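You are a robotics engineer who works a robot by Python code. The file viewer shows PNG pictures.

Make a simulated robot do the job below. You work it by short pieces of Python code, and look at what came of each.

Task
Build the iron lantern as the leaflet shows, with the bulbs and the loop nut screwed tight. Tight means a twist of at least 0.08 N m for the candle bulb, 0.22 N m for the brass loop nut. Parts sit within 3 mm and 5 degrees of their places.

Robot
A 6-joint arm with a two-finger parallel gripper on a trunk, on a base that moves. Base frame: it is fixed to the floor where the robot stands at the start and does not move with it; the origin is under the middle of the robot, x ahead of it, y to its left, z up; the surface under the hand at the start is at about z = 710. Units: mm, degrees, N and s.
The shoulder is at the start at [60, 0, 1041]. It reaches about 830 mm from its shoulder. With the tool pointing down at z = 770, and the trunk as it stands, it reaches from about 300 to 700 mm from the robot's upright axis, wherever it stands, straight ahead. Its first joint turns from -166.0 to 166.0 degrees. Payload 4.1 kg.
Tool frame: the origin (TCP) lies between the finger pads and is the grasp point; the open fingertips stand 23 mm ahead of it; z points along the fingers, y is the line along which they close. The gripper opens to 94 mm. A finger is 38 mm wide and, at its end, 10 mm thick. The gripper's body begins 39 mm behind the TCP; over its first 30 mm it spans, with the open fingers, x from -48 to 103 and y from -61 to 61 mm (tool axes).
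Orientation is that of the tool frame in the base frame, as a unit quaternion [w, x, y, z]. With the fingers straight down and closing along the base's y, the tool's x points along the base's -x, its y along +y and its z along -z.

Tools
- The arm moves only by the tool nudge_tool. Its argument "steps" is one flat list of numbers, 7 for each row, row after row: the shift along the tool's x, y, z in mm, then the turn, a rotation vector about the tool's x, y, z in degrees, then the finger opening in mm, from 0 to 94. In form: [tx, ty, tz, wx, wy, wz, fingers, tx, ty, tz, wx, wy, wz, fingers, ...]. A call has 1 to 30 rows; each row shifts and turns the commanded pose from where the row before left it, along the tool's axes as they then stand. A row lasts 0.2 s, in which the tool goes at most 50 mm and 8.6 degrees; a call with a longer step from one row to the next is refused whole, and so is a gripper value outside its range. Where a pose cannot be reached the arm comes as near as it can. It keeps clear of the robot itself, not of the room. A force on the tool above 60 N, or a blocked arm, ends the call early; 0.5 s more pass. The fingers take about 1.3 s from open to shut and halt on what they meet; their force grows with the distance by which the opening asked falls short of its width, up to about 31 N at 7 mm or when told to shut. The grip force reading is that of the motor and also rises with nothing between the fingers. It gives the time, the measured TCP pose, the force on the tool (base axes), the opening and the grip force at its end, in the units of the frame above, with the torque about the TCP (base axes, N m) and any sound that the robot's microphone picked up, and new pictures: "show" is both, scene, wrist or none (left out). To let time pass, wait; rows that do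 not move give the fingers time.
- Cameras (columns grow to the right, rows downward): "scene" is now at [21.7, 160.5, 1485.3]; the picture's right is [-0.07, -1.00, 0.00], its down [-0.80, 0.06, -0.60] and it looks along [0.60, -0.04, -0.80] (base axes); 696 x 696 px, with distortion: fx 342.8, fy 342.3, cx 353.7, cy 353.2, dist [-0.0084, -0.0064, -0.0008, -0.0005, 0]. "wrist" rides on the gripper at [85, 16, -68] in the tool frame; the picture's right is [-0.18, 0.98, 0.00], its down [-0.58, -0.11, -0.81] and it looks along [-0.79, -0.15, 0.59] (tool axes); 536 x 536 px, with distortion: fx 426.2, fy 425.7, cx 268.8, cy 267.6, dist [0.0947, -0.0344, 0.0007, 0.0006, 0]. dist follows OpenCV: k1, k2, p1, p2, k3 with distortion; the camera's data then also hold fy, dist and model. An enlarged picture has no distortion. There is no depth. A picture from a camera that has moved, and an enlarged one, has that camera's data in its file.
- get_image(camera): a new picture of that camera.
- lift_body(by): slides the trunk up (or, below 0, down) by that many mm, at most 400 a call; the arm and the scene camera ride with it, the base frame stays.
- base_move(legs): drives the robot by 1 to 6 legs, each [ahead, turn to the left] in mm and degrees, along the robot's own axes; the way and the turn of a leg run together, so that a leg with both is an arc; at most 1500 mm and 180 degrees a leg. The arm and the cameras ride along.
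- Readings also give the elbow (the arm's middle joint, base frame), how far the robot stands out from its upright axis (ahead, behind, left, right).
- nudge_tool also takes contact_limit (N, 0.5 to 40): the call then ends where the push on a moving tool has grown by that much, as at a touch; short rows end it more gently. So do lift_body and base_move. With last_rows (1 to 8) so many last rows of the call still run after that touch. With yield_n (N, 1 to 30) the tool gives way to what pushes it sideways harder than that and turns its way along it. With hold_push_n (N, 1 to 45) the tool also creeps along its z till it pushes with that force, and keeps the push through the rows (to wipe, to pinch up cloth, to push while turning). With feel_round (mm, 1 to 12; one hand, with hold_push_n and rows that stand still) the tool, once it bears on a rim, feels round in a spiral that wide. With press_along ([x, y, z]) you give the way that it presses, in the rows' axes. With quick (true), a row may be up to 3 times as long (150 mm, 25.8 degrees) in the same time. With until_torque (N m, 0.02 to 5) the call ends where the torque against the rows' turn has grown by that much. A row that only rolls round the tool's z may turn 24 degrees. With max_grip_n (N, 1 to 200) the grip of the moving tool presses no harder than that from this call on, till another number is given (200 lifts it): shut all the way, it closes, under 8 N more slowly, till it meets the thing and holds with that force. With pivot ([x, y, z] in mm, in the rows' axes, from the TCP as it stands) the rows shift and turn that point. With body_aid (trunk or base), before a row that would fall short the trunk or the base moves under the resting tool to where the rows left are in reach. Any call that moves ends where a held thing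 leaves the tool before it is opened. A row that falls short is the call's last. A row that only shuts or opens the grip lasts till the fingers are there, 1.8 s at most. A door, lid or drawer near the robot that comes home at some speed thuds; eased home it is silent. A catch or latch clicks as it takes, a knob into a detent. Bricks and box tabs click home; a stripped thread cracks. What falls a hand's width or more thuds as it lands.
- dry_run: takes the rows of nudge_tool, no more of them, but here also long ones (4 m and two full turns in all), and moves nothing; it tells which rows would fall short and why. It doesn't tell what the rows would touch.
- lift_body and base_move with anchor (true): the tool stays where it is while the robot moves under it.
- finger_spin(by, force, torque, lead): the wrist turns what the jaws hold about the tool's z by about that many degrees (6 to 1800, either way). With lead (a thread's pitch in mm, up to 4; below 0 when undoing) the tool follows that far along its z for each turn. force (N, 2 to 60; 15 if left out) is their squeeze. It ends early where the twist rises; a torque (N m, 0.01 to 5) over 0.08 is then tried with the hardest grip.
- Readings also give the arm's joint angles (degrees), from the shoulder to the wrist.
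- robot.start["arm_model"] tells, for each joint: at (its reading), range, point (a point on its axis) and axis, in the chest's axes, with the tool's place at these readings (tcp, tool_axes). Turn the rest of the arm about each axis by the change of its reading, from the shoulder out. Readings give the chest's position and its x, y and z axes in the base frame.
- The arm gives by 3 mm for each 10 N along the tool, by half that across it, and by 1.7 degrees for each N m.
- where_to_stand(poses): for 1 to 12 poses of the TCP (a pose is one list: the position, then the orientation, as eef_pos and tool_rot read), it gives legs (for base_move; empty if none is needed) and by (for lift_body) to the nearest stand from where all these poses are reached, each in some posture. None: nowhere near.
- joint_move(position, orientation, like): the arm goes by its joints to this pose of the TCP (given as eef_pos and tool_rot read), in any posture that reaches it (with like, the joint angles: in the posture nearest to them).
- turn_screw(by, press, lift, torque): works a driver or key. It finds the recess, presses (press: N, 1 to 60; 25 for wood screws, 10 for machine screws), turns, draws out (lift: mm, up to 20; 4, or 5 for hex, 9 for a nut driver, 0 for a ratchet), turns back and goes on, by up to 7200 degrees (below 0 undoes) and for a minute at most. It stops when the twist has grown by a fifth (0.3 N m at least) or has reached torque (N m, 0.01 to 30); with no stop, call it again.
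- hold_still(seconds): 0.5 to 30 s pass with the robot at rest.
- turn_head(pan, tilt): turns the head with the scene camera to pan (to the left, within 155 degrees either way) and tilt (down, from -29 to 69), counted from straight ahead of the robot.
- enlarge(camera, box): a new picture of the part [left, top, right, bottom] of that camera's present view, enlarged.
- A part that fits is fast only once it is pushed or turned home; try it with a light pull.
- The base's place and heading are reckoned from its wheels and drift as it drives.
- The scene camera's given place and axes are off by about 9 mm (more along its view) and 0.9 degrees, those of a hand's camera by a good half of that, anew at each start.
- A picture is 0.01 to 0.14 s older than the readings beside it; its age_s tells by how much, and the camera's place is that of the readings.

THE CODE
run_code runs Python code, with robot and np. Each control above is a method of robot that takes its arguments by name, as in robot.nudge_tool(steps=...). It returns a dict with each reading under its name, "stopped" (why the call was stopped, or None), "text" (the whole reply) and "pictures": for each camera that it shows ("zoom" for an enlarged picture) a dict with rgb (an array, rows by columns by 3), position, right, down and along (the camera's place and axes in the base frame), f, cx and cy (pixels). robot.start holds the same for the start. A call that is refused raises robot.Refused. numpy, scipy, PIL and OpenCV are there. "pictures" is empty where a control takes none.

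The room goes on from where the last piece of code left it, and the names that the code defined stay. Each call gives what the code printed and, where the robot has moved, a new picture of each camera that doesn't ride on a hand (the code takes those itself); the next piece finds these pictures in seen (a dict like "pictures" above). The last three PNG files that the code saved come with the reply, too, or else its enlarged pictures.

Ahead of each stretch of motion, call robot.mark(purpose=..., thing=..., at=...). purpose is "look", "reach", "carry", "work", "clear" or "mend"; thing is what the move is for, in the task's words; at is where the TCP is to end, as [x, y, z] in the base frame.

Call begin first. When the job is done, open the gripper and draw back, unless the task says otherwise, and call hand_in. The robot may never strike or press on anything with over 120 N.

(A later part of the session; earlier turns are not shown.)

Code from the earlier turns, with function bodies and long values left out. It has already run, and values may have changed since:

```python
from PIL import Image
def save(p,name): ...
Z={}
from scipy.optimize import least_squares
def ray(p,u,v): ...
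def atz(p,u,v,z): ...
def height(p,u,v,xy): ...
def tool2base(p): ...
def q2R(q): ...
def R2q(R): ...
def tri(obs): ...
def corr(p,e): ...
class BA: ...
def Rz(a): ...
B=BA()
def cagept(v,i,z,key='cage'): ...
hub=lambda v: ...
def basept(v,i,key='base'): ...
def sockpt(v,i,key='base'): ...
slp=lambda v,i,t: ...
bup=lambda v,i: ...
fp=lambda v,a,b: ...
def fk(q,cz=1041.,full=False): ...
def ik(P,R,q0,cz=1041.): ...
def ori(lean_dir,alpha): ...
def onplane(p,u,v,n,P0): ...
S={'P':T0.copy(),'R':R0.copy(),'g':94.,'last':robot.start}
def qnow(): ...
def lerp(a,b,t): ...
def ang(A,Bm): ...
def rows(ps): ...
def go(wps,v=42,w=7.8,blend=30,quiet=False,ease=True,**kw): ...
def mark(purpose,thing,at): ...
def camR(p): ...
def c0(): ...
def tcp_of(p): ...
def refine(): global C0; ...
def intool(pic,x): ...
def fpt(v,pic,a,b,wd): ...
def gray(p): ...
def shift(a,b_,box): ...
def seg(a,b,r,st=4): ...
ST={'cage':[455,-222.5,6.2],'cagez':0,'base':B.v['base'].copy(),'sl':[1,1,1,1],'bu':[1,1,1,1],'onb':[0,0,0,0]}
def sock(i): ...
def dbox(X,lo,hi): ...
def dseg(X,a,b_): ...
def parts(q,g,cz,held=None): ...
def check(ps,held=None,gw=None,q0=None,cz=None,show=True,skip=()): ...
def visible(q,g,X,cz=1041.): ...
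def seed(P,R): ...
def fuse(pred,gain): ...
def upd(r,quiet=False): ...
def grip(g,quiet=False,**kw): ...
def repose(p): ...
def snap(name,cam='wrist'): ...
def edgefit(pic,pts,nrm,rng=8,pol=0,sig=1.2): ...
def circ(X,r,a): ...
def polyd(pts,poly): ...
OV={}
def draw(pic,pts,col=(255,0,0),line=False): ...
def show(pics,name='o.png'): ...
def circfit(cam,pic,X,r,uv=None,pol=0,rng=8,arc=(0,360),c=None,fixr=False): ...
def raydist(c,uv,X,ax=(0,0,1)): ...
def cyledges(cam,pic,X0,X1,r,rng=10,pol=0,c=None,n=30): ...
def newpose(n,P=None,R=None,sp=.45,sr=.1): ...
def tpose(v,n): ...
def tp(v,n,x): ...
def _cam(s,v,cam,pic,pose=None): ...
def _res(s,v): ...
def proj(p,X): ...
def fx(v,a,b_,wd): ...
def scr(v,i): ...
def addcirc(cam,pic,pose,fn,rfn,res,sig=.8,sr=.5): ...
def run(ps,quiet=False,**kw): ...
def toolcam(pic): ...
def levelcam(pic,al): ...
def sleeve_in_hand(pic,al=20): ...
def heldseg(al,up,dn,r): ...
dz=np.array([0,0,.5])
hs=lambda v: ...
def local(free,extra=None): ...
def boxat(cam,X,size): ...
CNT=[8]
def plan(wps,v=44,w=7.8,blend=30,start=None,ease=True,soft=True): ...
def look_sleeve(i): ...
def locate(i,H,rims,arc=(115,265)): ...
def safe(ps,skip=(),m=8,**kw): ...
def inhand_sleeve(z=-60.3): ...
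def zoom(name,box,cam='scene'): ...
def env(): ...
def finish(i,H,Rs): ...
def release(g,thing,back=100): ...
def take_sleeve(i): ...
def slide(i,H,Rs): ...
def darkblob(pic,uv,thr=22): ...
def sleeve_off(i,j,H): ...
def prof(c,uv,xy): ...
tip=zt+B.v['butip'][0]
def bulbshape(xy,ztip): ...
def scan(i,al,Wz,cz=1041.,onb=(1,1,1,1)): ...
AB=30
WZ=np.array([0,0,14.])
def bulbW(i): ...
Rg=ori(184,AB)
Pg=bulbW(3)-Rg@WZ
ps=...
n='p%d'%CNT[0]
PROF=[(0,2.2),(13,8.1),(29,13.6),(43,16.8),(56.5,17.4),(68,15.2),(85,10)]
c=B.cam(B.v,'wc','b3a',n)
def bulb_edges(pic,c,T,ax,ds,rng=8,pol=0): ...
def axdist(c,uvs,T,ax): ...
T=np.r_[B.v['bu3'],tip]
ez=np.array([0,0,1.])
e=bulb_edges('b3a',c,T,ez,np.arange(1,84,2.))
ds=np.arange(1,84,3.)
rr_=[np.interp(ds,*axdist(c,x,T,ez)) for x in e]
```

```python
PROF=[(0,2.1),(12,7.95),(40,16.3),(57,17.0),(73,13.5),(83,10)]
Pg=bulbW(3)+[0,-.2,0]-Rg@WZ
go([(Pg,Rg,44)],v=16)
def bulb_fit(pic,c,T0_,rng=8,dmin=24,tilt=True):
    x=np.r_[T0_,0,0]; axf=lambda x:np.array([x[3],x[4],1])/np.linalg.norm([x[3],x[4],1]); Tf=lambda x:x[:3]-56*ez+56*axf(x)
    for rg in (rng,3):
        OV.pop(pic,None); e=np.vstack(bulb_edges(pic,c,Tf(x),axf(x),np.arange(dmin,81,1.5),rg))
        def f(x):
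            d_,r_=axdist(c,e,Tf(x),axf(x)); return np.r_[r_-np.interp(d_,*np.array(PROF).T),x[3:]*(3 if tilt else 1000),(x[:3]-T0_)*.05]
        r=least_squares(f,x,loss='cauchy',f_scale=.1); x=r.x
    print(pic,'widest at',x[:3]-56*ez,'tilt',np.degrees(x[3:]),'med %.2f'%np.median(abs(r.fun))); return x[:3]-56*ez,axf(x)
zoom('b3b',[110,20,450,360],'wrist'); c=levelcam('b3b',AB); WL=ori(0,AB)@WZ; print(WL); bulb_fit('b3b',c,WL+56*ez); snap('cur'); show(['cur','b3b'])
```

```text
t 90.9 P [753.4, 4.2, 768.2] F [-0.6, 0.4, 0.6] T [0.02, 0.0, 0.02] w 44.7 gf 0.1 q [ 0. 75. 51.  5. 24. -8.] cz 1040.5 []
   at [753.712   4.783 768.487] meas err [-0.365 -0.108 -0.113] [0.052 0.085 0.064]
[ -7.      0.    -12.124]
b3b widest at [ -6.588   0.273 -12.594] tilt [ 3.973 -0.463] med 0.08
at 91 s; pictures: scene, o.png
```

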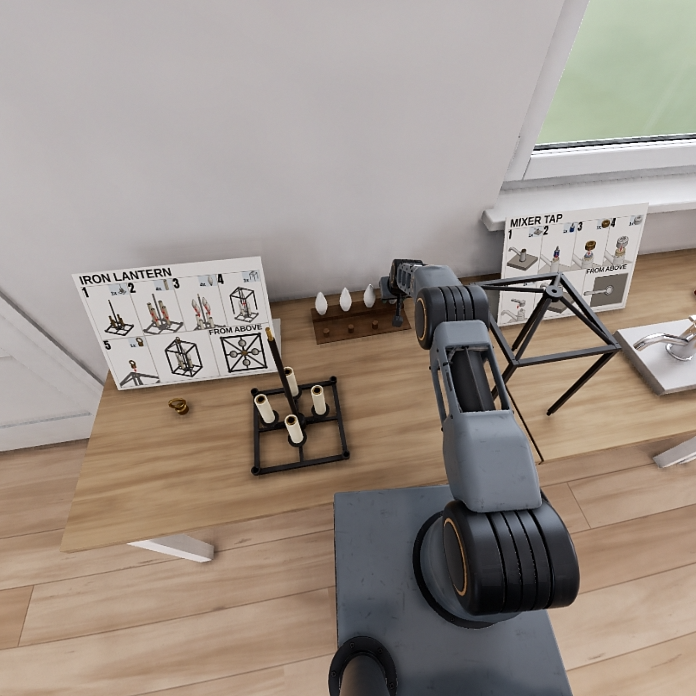

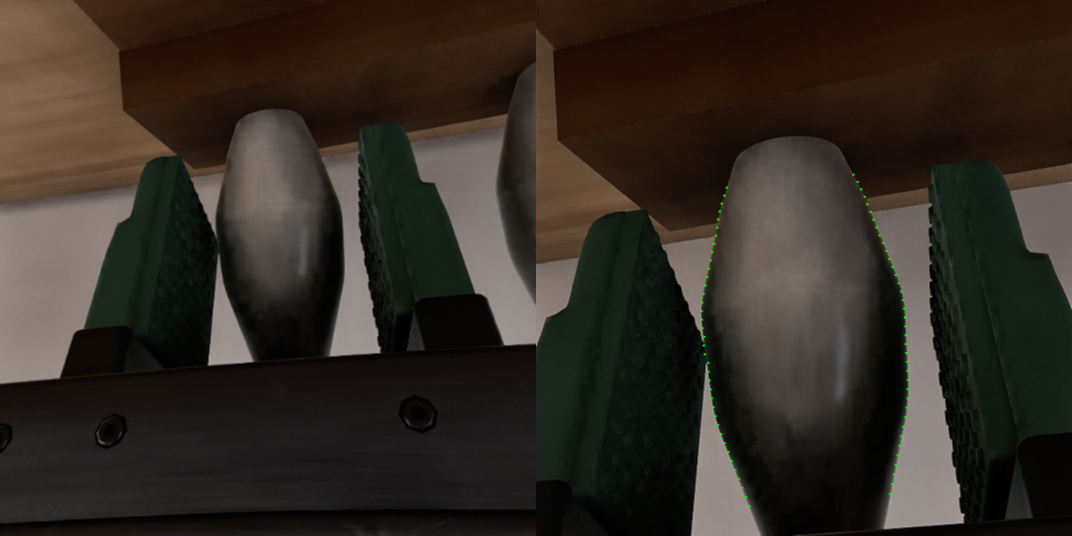

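```python
zoom('b3f0',[205,20,345,160],'wrist')
grip(0,max_grip_n=15); ST['bu'][3]=0
zoom('b3f1',[205,20,345,160],'wrist'); zoom('b3c',[110,20,450,360],'wrist'); print(shift('b3f0','b3f1',[90,310,430,470]))
def heldbulb(): u=ori(0,AB).T@ez; return (WZ+u*30,WZ-u*35,15)
RAD=lambda i:ST['base'][2]+90*i
TH={0:(12,-70),1:(70,-31),2:(20,-70),3:(68,-42)}
Rs=ori(RAD(3)+TH[3][0],AB); Pt=sock(3)+[0,0,44+12]-Rs@WZ
ps=plan([(S['P']+[0,0,60],S['R'],0),([560,120,935],ori(285,AB),0),(Pt+[18,-8,22],Rs,0),(Pt,Rs,0)],blend=30)
safe(ps,held=heldbulb(),gw=34,skip=['sock3'])
show(['b3f0','b3f1'])
```

```text
t 92.3 P [753.4, 4.2, 768.1] F [-0.1, 0.0, 0.5] T [0.0, -0.02, 0.0] w 33.1 gf 15.0 q [ 0. 75. 51.  5. 24. -8.] cz 1040.5 ['mean force: [0.12, -0.09, 0.03]']
   at [753.626   4.784 768.376] meas err [-0.145  0.003 -0.184] [0.017 0.028 0.024]
(array([3.551, 2.088], dtype=float32), 0.9957217574119568)
rows 26 ikerr 0.0 limit margin 22 maxstep [ 3.  5.  6.  9.  4. 15.] qend [ -25.   32.  101.   20.   71. -150.] minJ5 25 
    [((17, 26), ('stem', 'fing')), ((18, 26), ('stem', 'body')), ((19, 0), ('bu2', 'body')), ((20, 26), ('stem', 'conn'))]
at 92 s; pictures: scene, o.png
```

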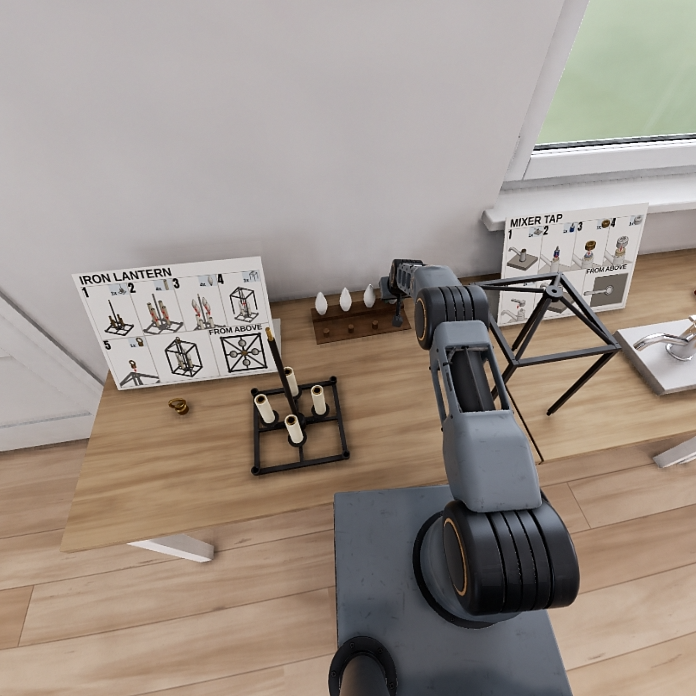

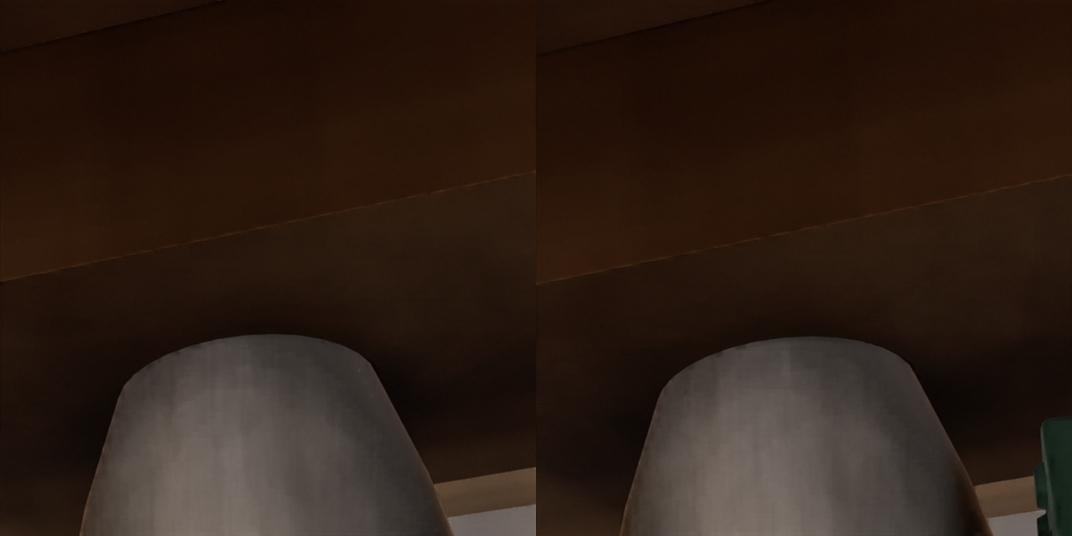

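```python
mark('carry','candle bulb',Pt+[0,0,-20]); run(ps)
snap('cur'); zoom('b3f2',[205,20,345,160],'wrist'); print(shift('b3f1','b3f2',[90,380,430,470])); zoom('b3d',[205,0,335,130],'wrist'); zoom('s9',boxat('scene',sock(3)+[0,0,40],90))
c=B.cam(B.v,'wc','cur'); draw('cur',proj(c,[sock(j) for j in range(4)])); show(['cur','b3d','s9'])
```

```text
t 98.0 P [395.5, 222.9, 925.4] F [0.1, -0.1, -1.4] T [0.01, 0.01, 0.0] w 33.0 gf 15.5 q [ -25.   32.  101.   20.   71. -150.] cz 1040.5 []
   at [395.433 223.526 925.741] meas err [-0.764  0.538 -0.261] [-0.008  0.144  0.096]
Traceback (most recent call last):
  File "code60", line 2, in <module>
    snap('cur'); zoom('b3f2',[205,20,345,160],'wrist'); print(shift('b3f1','b3f2',[90,380,430,470])); zoom('b3d',[205,0,335,130],'wrist'); zoom('s9',boxat('scene',sock(3)+[0,0,40],90))
                                                              ~~~~~^^^^^^^^^^^^^^^^^^^^^^^^^^^^^^^^
  File "code17", line 9, in shift
    dx=(m[y,x-1]-m[y,x+1])/(2*(m[y,x-1]-2*m[y,x]+m[y,x+1])); dy=(m[y-1,x]-m[y+1,x])/(2*(m[y-1,x]-2*m[y,x]+m[y+1,x]))
                                                                          ~^^^^^^^
IndexError: index 447 is out of bounds for axis 0 with size 447
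at 98 s; pictures: scene, 247_zoom.png
```

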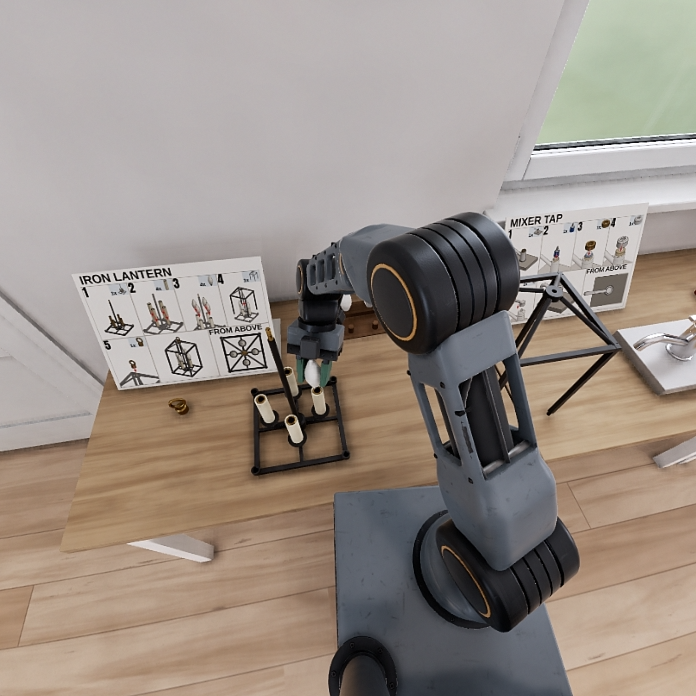

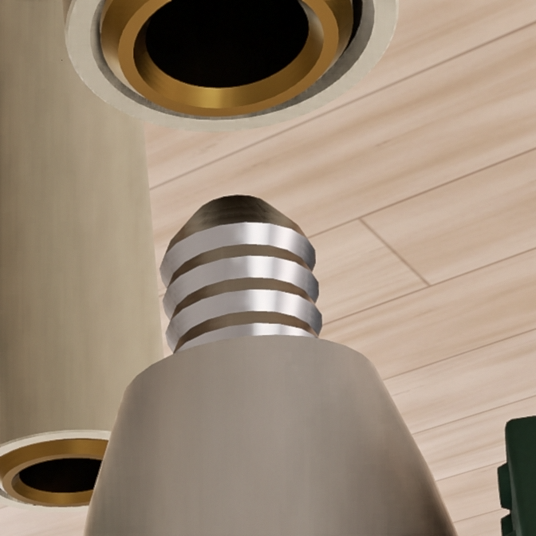

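```python
zoom('b3d',[205,0,335,130],'wrist'); zoom('s9',boxat('scene',sock(3)+[0,0,40],70))
c=levelcam('b3d',AB)
rg_=circfit('wc','b3d',[-7,0,-38.3],10,rng=10,arc=(-80,65),c=c)
cw=B.cam(B.v,'wc','b3d'); ra=circfit('wc','b3d',sock(3)-dz,6.1,uv=darkblob('b3d',proj(cw,sock(3))),pol=1,rng=6,c=cw); print(ra[0]-sock(3))
c2=levelcam('b3f2',AB)
for uv in [(208,207),(268,202),(161,270),(315,258),(163,303),(319,291),(167,335),(323,324)]: print(prof(c2,uv,[-7,0]))
show(['cur','b3d','s9'])
```

```text
b3d circle [ -4.435  -0.253 -38.3  ] r 9.20 uv [269.471 507.045] med 0.20 60
b3d circle [387.325 225.088 857.339] r 6.16 uv [244.139 118.058] med 0.31 60
[-2.016  0.136 -0.5  ]
[-54.4   1.9]
[-54.3   2.6]
[-49.8   5.7]
[-49.4   5.6]
[-47.2   5.8]
[-46.8   5.7]
[-44.7   5.7]
[-44.3   5.8]
at 98 s; pictures: o.png
```

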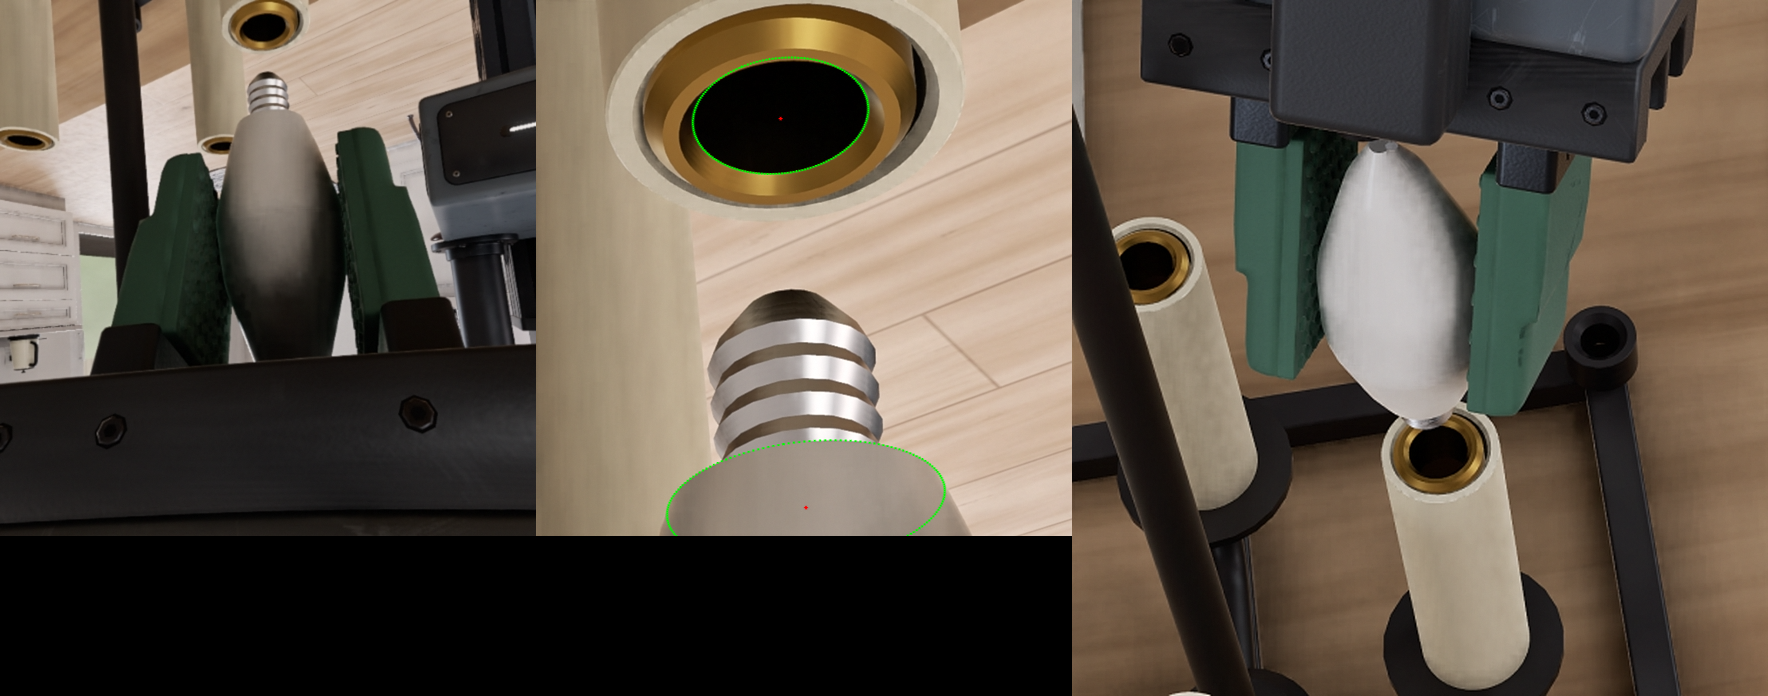

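```python
def locate_rims(i,rims,screws=None):
    n='p%d'%CNT[0]; CNT[0]+=1; newpose(n,sp=.7); L=local([n]); pics=[]; key=ST.get('key','base')
    for j in rims:
        bx=boxat('wrist',sock(j),110)
        if bx is None: continue
        pic=n+'r%d'%j; zoom(pic,bx,'wrist'); pics.append(pic); c=B.cam(B.v,'wc',pic,n)
        rr=circfit('wc',pic,sock(j)-dz,6.1,uv=darkblob(pic,proj(c,sock(j))),pol=1,rng=6,c=c,fixr=(j!=i)); L.see('wc',pic,lambda v,j=j:sockpt(v,j,key)-dz,rr[2],1.5,'k',n)
    if screws:
        pic,lst=screws
        for k,uv in lst: L.see('sc',pic,lambda v,k=k:tp(v,n,np.array(scr(v,k))*[-1,1,1]),uv,2,'scr')
    L.solve(); B.v[n]=L.v[n]; S['P'],S['R']=tpose(B.v,n); show(pics); print('W offset',S['P']+S['R']@WZ-sock(i)); return n
c=B.cam(B.v,'sc','s9'); print([proj(c,S['P']+S['R']@(np.array(scr(B.v,k))*[-1,1,1])) for k in range(4)])
n=locate_rims(3,[3,1],('s9',[(3,(108,45)),(1,(427,99)),(0,(522,114))]))
U=ori(0,AB).T@ez
print('tip pred',proj(c,S['P']+S['R']@(WZ+56*U)),'seen',(309,146), atz(c,309,146,(S['P']+S['R']@(WZ+56*U))[2])-(S['P']+S['R']@(WZ+56*U)))
```

```text
[array([521.907, 120.478]), array([426.628, 104.584]), array([199.738,  66.735]), array([106.736,  51.22 ])]
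p19r3 circle [387.325 225.093 857.339] r 6.17 uv [278.777 138.551] med 0.29 60
p19r1 circle [374.61  340.927 857.339] r 6.10 uv [125.838 271.437] med 0.26 49
cost 2.4889970598430287 16
p19 [ 1.512  0.    -0.361  0.032  0.009  0.046] +- [0.15 0.11 0.15 0.06 0.09 0.07]
W offset [ 0.83   0.448 55.434]
tip pred [307.656 144.591] seen (309, 146) [-0.335 -0.25   0.   ]
at 98 s; pictures: o.png
```

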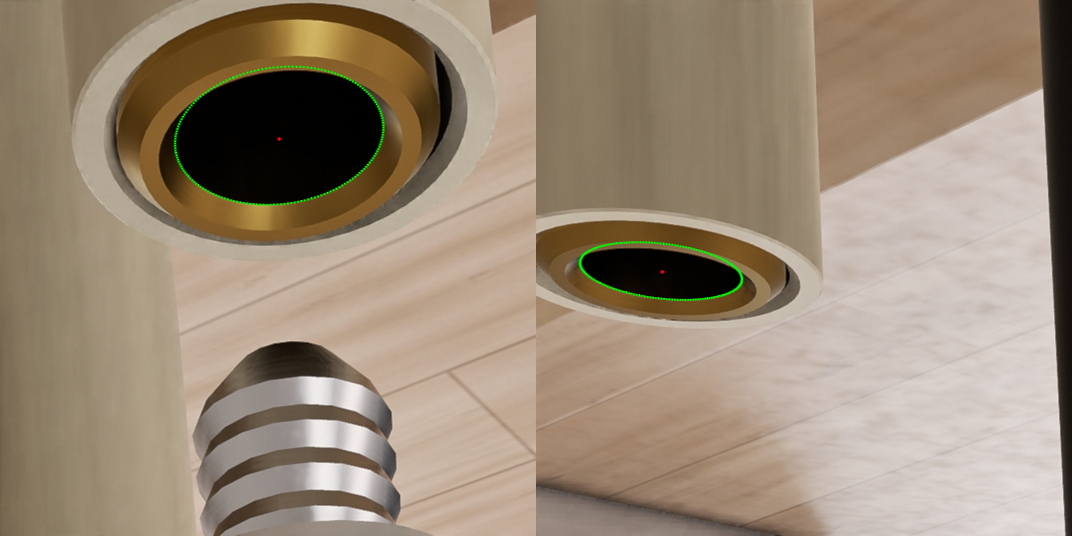

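```python
def bpose(i,th,h,off=(0,0)):
    R=ori(RAD(i)+th,AB); return sock(i)+[off[0],off[1],h]-R@WZ,R
def wstate(i):
    Wp=S['P']+S['R']@WZ; r=S['last']; F=np.array(r.get('mean force') or r['wrist_force']); T=np.array(r['ft_torque'])+np.cross((S['P']-Wp)/1000,np.array(r['wrist_force']))
    th=(np.degrees(np.arctan2(S['R'][1,0],S['R'][0,0]))-RAD(i)+180)%360-180
    print('  W',Wp-sock(i),'theta %.1f'%th,'F',F,'T about W',T,'grip',r['grip_width'],r['gripper_force']); return Wp-sock(i),th,F,T
ps=[(S['P'],S['R'],0)]+[(*bpose(3,68,h),0) for h in (52,48,44,42,40.5,39,37.5,36,34.5,33,31.5,30,28.5)]
run(ps,contact_limit=4); wstate(3)
snap('cur'); zoom('b3d',[205,20,345,160],'wrist'); show(['cur','b3d'])
```

```text
t 100.5 P [395.8, 224.0, 905.7] F [-0.4, -0.8, 1.5] T [-0.03, -0.02, 0.02] w 33.1 gf 15.5 q [ -25.   34.  102.   21.   69. -151.] cz 1040.5 ["stopped in row 10: the force on the tool changed by as much as was asked; the commanded pose now lies on the row's line, as far along as the tool got"]
   at [395.811 223.651 906.013] meas err [-0.271  0.583  7.55 ] [ 0.036  0.102 -0.008]
  W [-0.293  0.591 36.063] theta 68.0 F [-0.4 -0.8  1.5] T about W [-0.023 -0.035  0.014] grip 33.1 15.5
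at 100 s; pictures: scene, o.png
```

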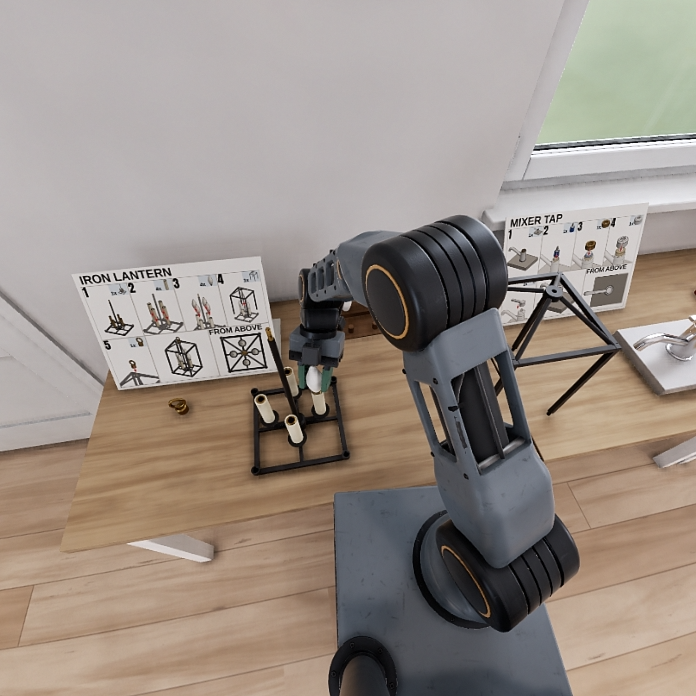

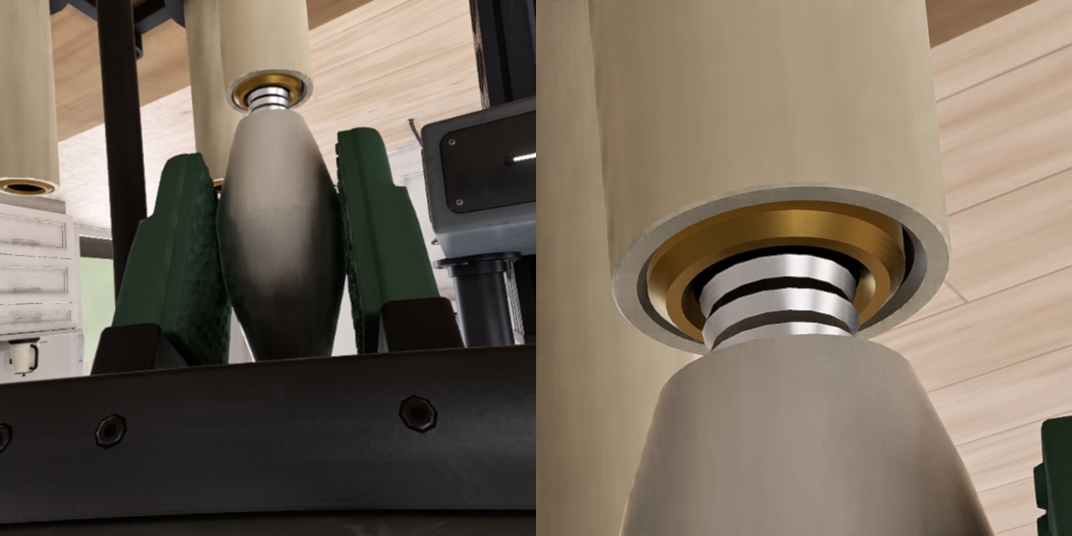

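```python
SC={'i':3,'th':68,'h':36.0,'off':np.zeros(2),'turned':0}
def scmd(): return bpose(SC['i'],SC['th'],SC['h'],SC['off'])
def stroke(th1,h1,off1=None,until=.1,step=8.5,**kw):
    i=SC['i']; n=int(np.ceil(abs(th1-SC['th'])/step)); off1=SC['off'] if off1 is None else np.array(off1)
    lead=2.54*(SC['th']-th1)/360
    ps=[(*scmd(),0)]+[(*bpose(i,SC['th']+(th1-SC['th'])*t,h1+lead*(1-t),off1),0) for t in np.arange(1,n+1)/n]
    r=run(ps,quiet=True,until_torque=until,**kw); S['P'],S['R']=S['meas']; st=wstate(i)
    th=st[1] if r['stopped'] else th1
    SC['turned']+=SC['th']-th; SC['h']=h1+2.54*(th-th1)/360; SC['th']=th; SC['off']=off1; print('  t',r['t'],'turned',round(SC['turned']),'cmd h %.2f'%SC['h'],r['stopped']); return r,st
check([(*bpose(3,t,35),44) for t in np.arange(68,-43,-8.46)],skip=['sock3'])
mark('work','candle bulb',bpose(3,-42,28)[0])
stroke(-42,36-1.2-.78)
snap('cur'); zoom('b3d',[205,20,345,160],'wrist'); show(['cur','b3d'])
```

```text
rows 13 ikerr 0.0 limit margin 11 maxstep [2. 2. 3. 7. 5. 5.] qend [ -28.   14.  136.   80.   13. -103.] minJ5 13 
    [((10, 1), ('stem', 'fing')), ((18, 0), ('stem', 'body')), ((20, 0), ('stem', 'conn')), ((38, 0), ('sock0', 'fing'))]
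  W [ 0.131  0.6   35.047] theta -42.7 F [ 2.9  1.  -0.9] T about W [-0.037 -0.209 -0.028] grip 33.1 15.5
  t 103.4 turned 110 cmd h 34.02 None
at 103 s; pictures: scene, o.png
```

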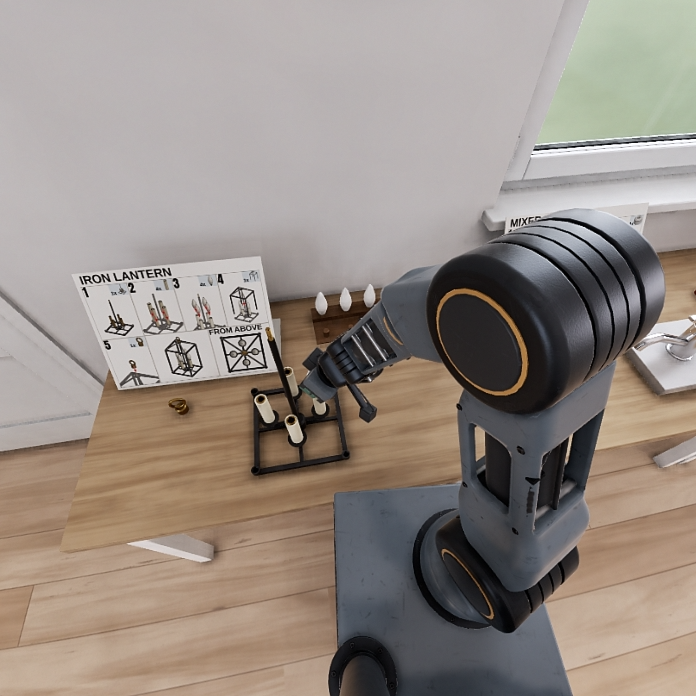

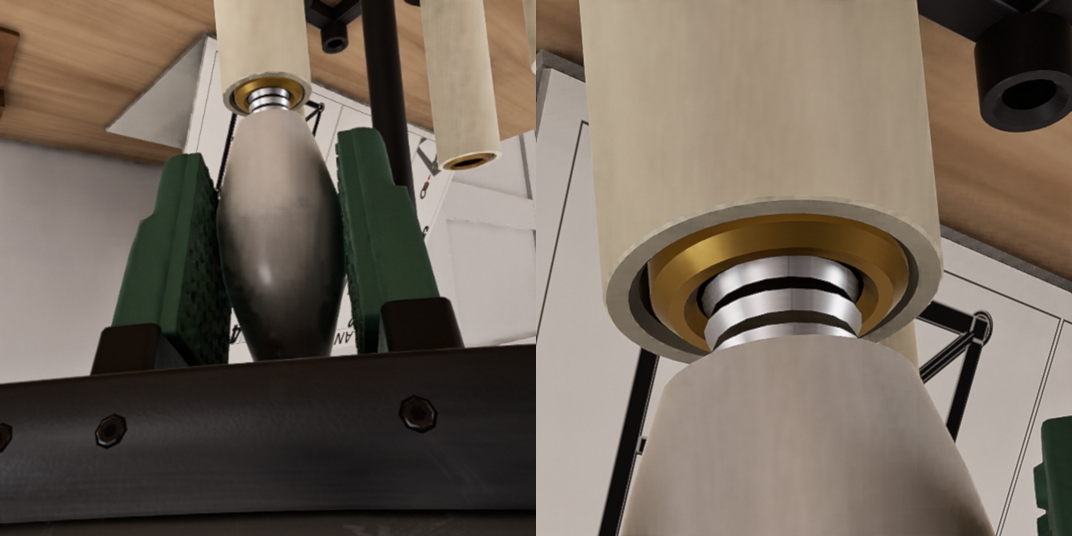

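```python
def backswing(th0,h=None,g=43,force=10,close=True):
    i=SC['i']; n=int(np.ceil(abs(th0-SC['th'])/8.5)); h=SC['h'] if h is None else h
    ps=[(*scmd(),0),(*scmd(),g)]+[(*bpose(i,SC['th']+(th0-SC['th'])*t,SC['h']+(h-SC['h'])*t,SC['off']),g) for t in np.arange(1,n+1)/n]
    if close: ps.append((ps[-1][0],ps[-1][1],0))
    r=run(ps,quiet=True,max_grip_n=force); assert not r['stopped']; SC['th']=th0; SC['h']=h; S['P'],S['R']=S['meas']; return wstate(i)
SC['off']=np.array([.2,0])
backswing(68,34.6,close=False)
snap('cur'); zoom('b3d',[205,20,345,160],'wrist'); zoom('s9',boxat('scene',sock(3)+[0,0,40],70)); show(['cur','b3d','s9'])
```

```text
W [-1.334  0.578 34.629] theta 67.9 F [0.  0.9 0.1] T about W [-0.001 -0.011  0.016] grip 43.0 0.0
at 107 s; pictures: scene, o.png
```

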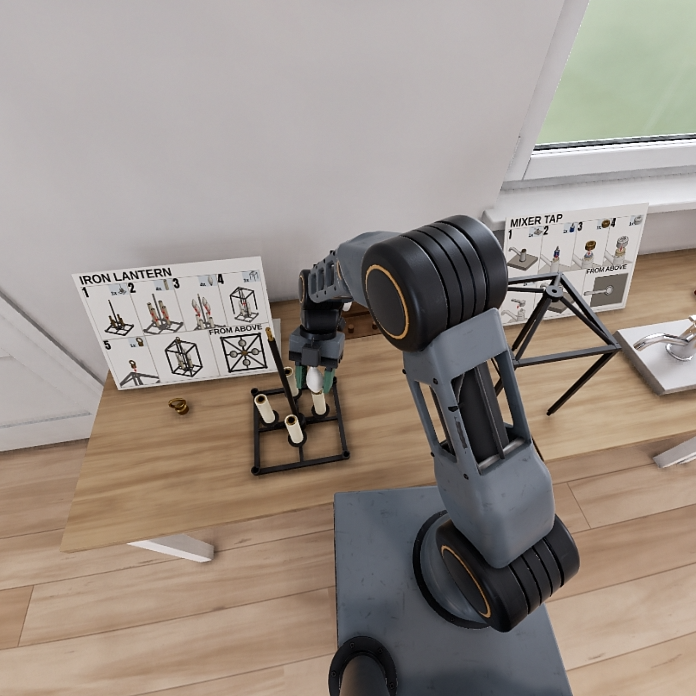

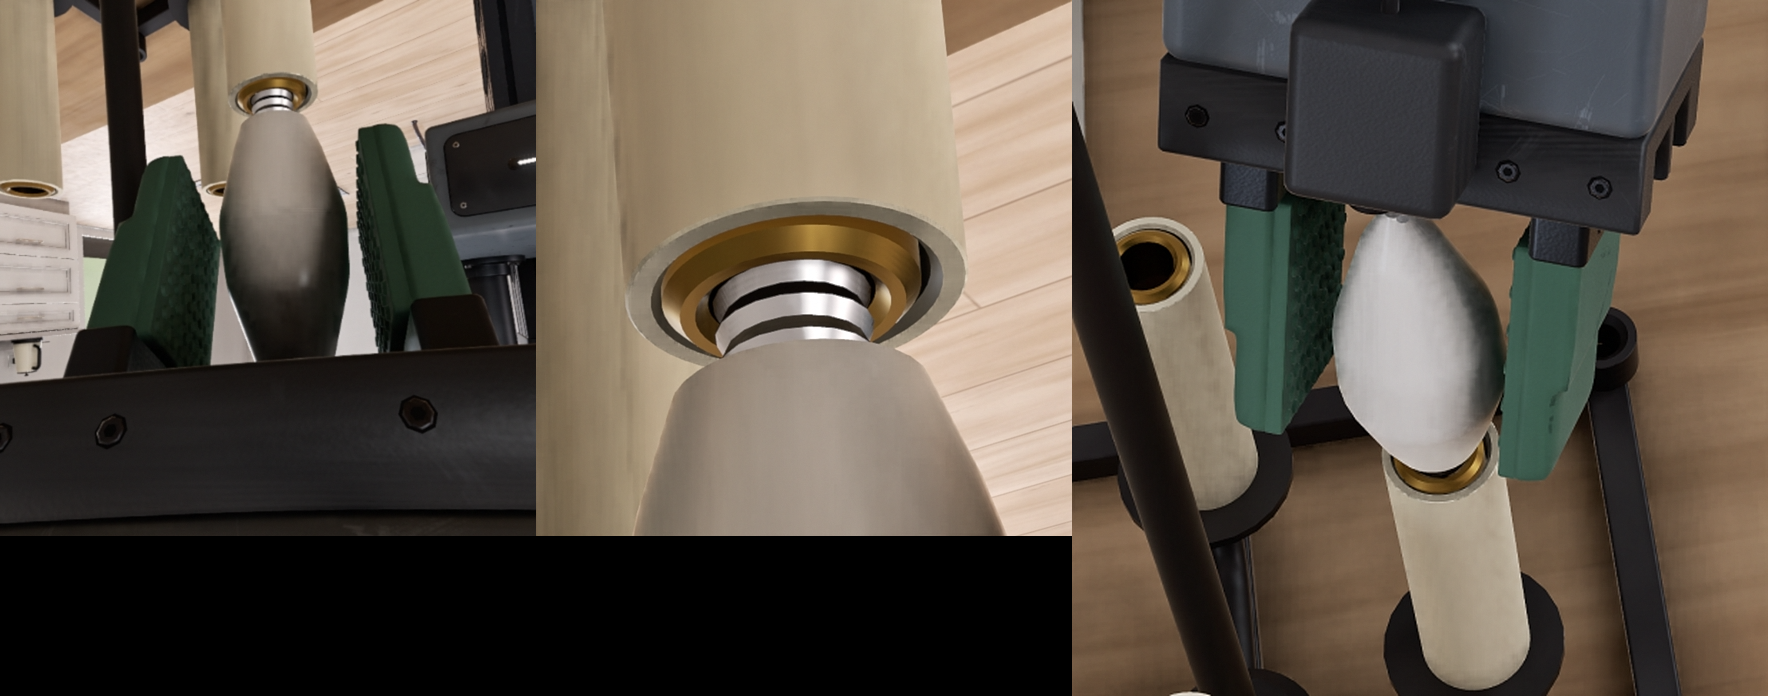

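```python
SC.update(A=np.array([.2,0]),Bo=np.array([.2,0]),hb=36-.78); SC['cmd']=scmd()
def spose(th,h):
    i=SC['i']; t=(TH[i][0]-th)/(TH[i][0]-TH[i][1]); return bpose(i,th,h,SC['A']+(SC['Bo']-SC['A'])*t)
def stroke(th1=None,push=.6,until=.1,step=8.5,close=True,force=10):
    i=SC['i']; th1=TH[i][1] if th1 is None else th1; th0=SC['th']; n=int(np.ceil(abs(th1-th0)/step-1e-6)); lead=2.54*(th0-th1)/360; h0=SC['h']
    if close:
        p=spose(th0,h0); r=run([(*SC['cmd'],S['g']),(*p,39),(*p,0)] if np.linalg.norm(p[0]-SC['cmd'][0])>.4 else [(*SC['cmd'],S['g']),(*SC['cmd'],0)],quiet=True,max_grip_n=force); SC['cmd']=S['cmd'][:2]
    ps=[(*SC['cmd'],0)]+[(*spose(th0+(th1-th0)*t,h0-push-lead*t),0) for t in np.arange(1,n+1)/n]
    r=run(ps,quiet=True,until_torque=until); S['P'],S['R']=S['meas']; st=wstate(i)
    th=st[1] if r['stopped'] else th1
    SC['turned']+=th0-th; SC['hb']-=2.54*(th0-th)/360; SC['h']=h0-push-2.54*(th0-th)/360; SC['th']=th; SC['cmd']=spose(th,SC['h'])
    if not r['stopped']: SC['Bo']=SC['Bo']+np.clip(st[2][:2]*.13,-.7,.7)
    print('  t',r['t'],'turned',round(SC['turned']),'bulb h %.2f'%SC['hb'],r['stopped']); return r,st
def backswing(g=43,th0=None):
    i=SC['i']; th0=TH[i][0] if th0 is None else th0; n=int(np.ceil(abs(th0-SC['th'])/8.5)); h=SC['hb']+SC.get('dh',0)
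    ps=[(*SC['cmd'],0),(*SC['cmd'],g)]+[(*spose(SC['th']+(th0-SC['th'])*t,h),g) for t in np.arange(1,n+1)/n]
    r=run(ps,quiet=True); assert not r['stopped']; SC['th']=th0; SC['h']=h; SC['cmd']=ps[-1][:2]; S['P'],S['R']=S['meas']; st=wstate(i)
    SC['A']=SC['A']-st[0][:2]*.6; SC['dh']=SC.get('dh',0)-.5*(st[0][2]-SC['hb']); return st
STR=[]
def strip():
    zoom('b3d',[205,20,345,160],'wrist'); STR.append(Z['b3d']['rgb'][130:430,50:450]); Image.fromarray(np.hstack(STR[-4:])).save('o.png')
SC['A']=SC['A']+[1.2,-1.0]; SC['Bo']=SC['Bo']+[.6,.1]
for k in range(3):
    r,st=stroke(); strip()
    if r['stopped']: break
    backswing()
```

```text
W [-0.843 -1.246 33.683] theta -42.4 F [-0.4  0.1 -0.1] T about W [-0.011 -0.005 -0.013] grip 33.8 8.6
  t 111.2 turned 220 bulb h 34.44 None
  W [ 1.182 -0.798 34.676] theta 67.8 F [-0.6  0.2 -0.8] T about W [-0.011 -0.012  0.02 ] grip 42.8 0.0
  W [-0.343 -0.339 34.632] theta -42.3 F [ 1.  -3.3  0.5] T about W [ 0.047  0.114 -0.021] grip 33.5 9.6
  t 119.2 turned 330 bulb h 33.67 None
  W [-0.904 -1.449 35.446] theta 67.9 F [0.8 0.4 0.2] T about W [-0.035  0.018  0.024] grip 42.6 0.0
  W [ 0.442  0.428 33.981] theta -42.8 F [1.1 3.4 2.8] T about W [ 0.013 -0.045  0.002] grip 33.7 9.0
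  t 126.9 turned 440 bulb h 32.89 None
  W [-0.386  0.828 33.692] theta 68.0 F [ 0.3 -0.3  0.1] T about W [-0.017  0.023  0.009] grip 42.3 0.0
at 131 s; pictures: scene, o.png
```

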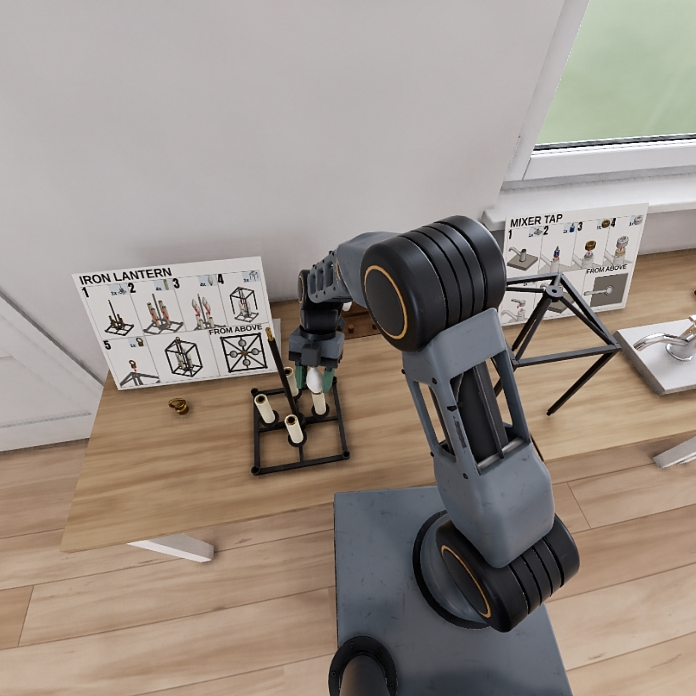

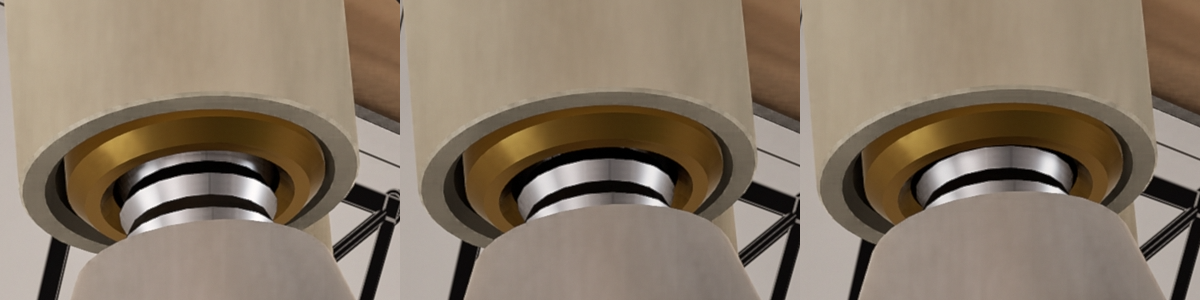

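```python
def backswing(g=43,th0=None):
    i=SC['i']; th0=TH[i][0] if th0 is None else th0; n=int(np.ceil(abs(th0-SC['th'])/8.5)); h=SC['hb']+SC.get('dh',0)
    ps=[(*SC['cmd'],0),(*SC['cmd'],g)]+[(*spose(SC['th']+(th0-SC['th'])*t,h),g) for t in np.arange(1,n+1)/n]
    r=run(ps,quiet=True); assert not r['stopped']; SC['th']=th0; SC['h']=h; SC['cmd']=ps[-1][:2]; S['P'],S['R']=S['meas']; st=wstate(i)
    SC['A']=SC['A']-st[0][:2]*.35; SC['dh']=SC.get('dh',0)-.3*(st[0][2]-SC['hb']); return st
def cycles(n,until=.1):
    for k in range(n):
        if S['g']==0: backswing()
        r,st=stroke(until=until); strip()
        if r['stopped'] or st[3][2]>.07: break
    return r,st
r,st=cycles(4)
```

```text
W [ 0.191  0.026 32.823] theta -42.5 F [ 0.9 -1.3  0.2] T about W [-0.035  0.002 -0.049] grip 33.4 8.7
  t 135.3 turned 550 bulb h 32.12 None
  W [ 0.183  1.22  32.291] theta 67.9 F [-0.8 -0.6  0.1] T about W [-0.013  0.04   0.014] grip 43.2 0.1
  W [-0.1   -0.372 32.144] theta -42.7 F [ 1.2 -3.4 -0.2] T about W [0.072 0.034 0.021] grip 33.2 8.6
  t 143.2 turned 660 bulb h 31.34 None
  W [-1.333  0.305 33.335] theta 67.8 F [-0.3  0.2 -0.5] T about W [ 0.008 -0.04   0.031] grip 43.3 0.1
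  W [-0.335 -1.035 32.633] theta -42.5 F [-0.9 -3.3  0.6] T about W [-0.033 -0.118 -0.001] grip 33.4 7.8
  t 151.3 turned 770 bulb h 30.56 None
  W [-0.738  1.1   31.869] theta 67.7 F [0.5 0.2 0.1] T about W [ 0.017  0.025 -0.008] grip 43.3 0.0
  W [-0.016 -0.861 31.209] theta -42.5 F [-0.5 -2.2  0.8] T about W [-0.038  0.007 -0.054] grip 33.2 8.7
  t 159.3 turned 880 bulb h 29.79 None
at 159 s; pictures: scene, o.png
```

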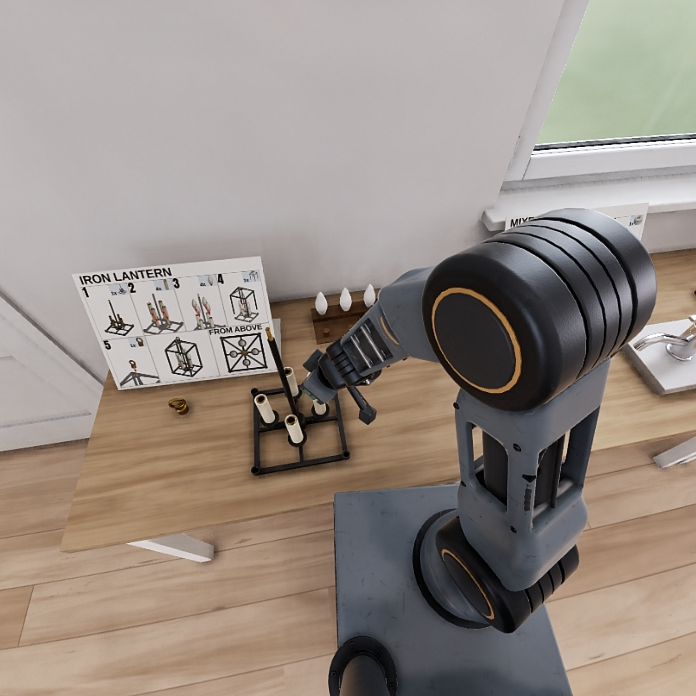

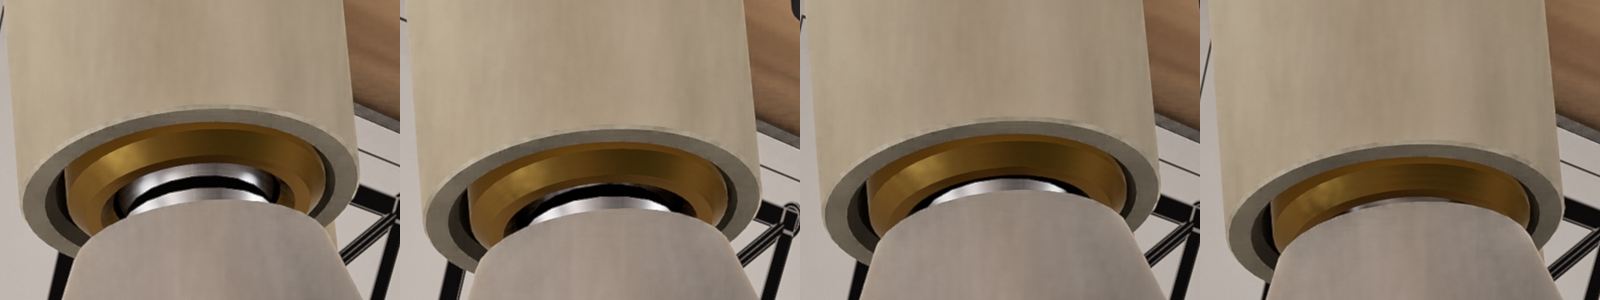

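```python
r,st=cycles(3)
```

```text
W [ 0.569  1.507 31.051] theta 68.0 F [ 0.  -0.4  0. ] T about W [-0.005  0.01  -0.033] grip 43.4 0.1
  W [-0.625  0.573 29.963] theta -42.5 F [-0.4 -0.2 -0.9] T about W [-0.003 -0.069  0.009] grip 33.5 8.4
  t 167.2 turned 990 bulb h 29.01 None
  W [-0.97  -0.321 29.863] theta 67.9 F [ 0.8 -0.1  0.1] T about W [ 0.001  0.049 -0.009] grip 43.2 0.1
t 175.1 P [386.0, 218.3, 900.0] F [0.4, 0.8, 0.9] T [0.04, 0.11, -0.13] w 33.6 gf 8.5 q [ -25.   18.  133.   72.   22. -112.] cz 1040.5 ['stopped in row 13: the torque grew by the amount asked; the commanded pose is now the measured one']
  W [-0.303  0.113 29.83 ] theta -26.3 F [0.4 0.8 0.9] T about W [ 0.024  0.117 -0.129] grip 33.6 8.5
  t 175.1 turned 1084 bulb h 28.35 stopped in row 13: the torque grew by the amount asked; the commanded pose is now the measured one
at 175 s; pictures: scene, o.png
```

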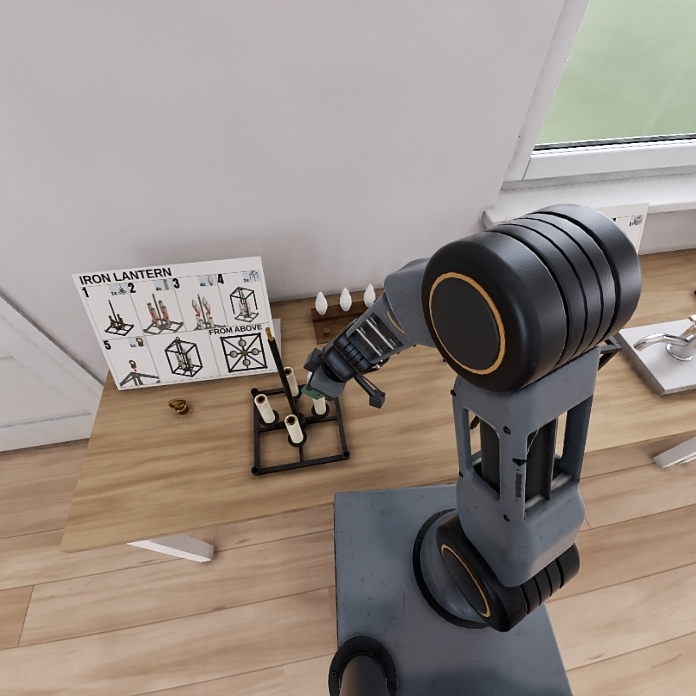

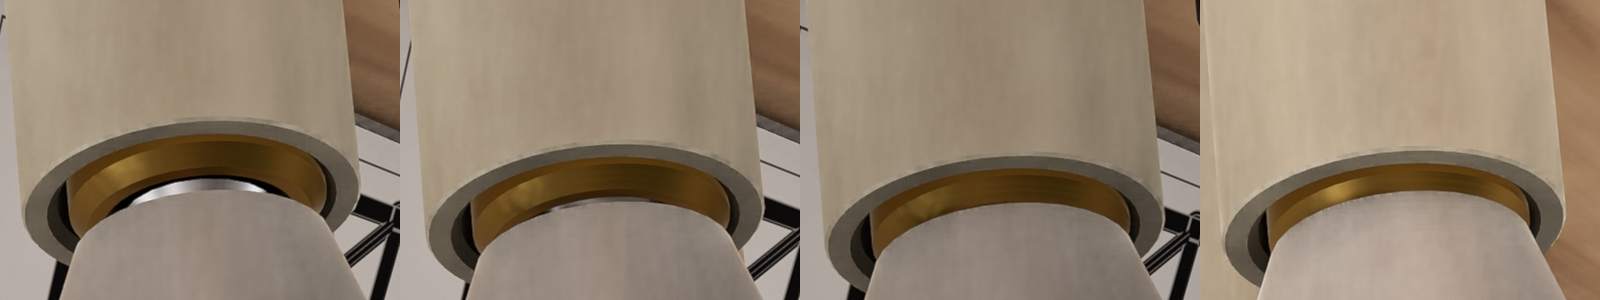

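```python
def snug(deg,step=1.,force=None):
    i=SC['i']; n=int(round(deg/step)); th0=SC['th']
    ps=[(*SC['cmd'],0)]+[(*spose(th0-step*k,SC['h']),0) for k in range(1,n+1)]
    kw={'max_grip_n':force} if force else {}
    r=run(ps,quiet=True,**kw); SC['th']=th0-step*n; SC['cmd']=ps[-1][:2]; S['P'],S['R']=S['meas']; return wstate(i)
st=snug(3); strip()
```

```text
W [ 0.115  0.316 29.828] theta -28.3 F [ 1.1  2.3 -0.1] T about W [-0.007  0.023  0.141] grip 33.6 9.1
at 176 s; pictures: scene, o.png
```

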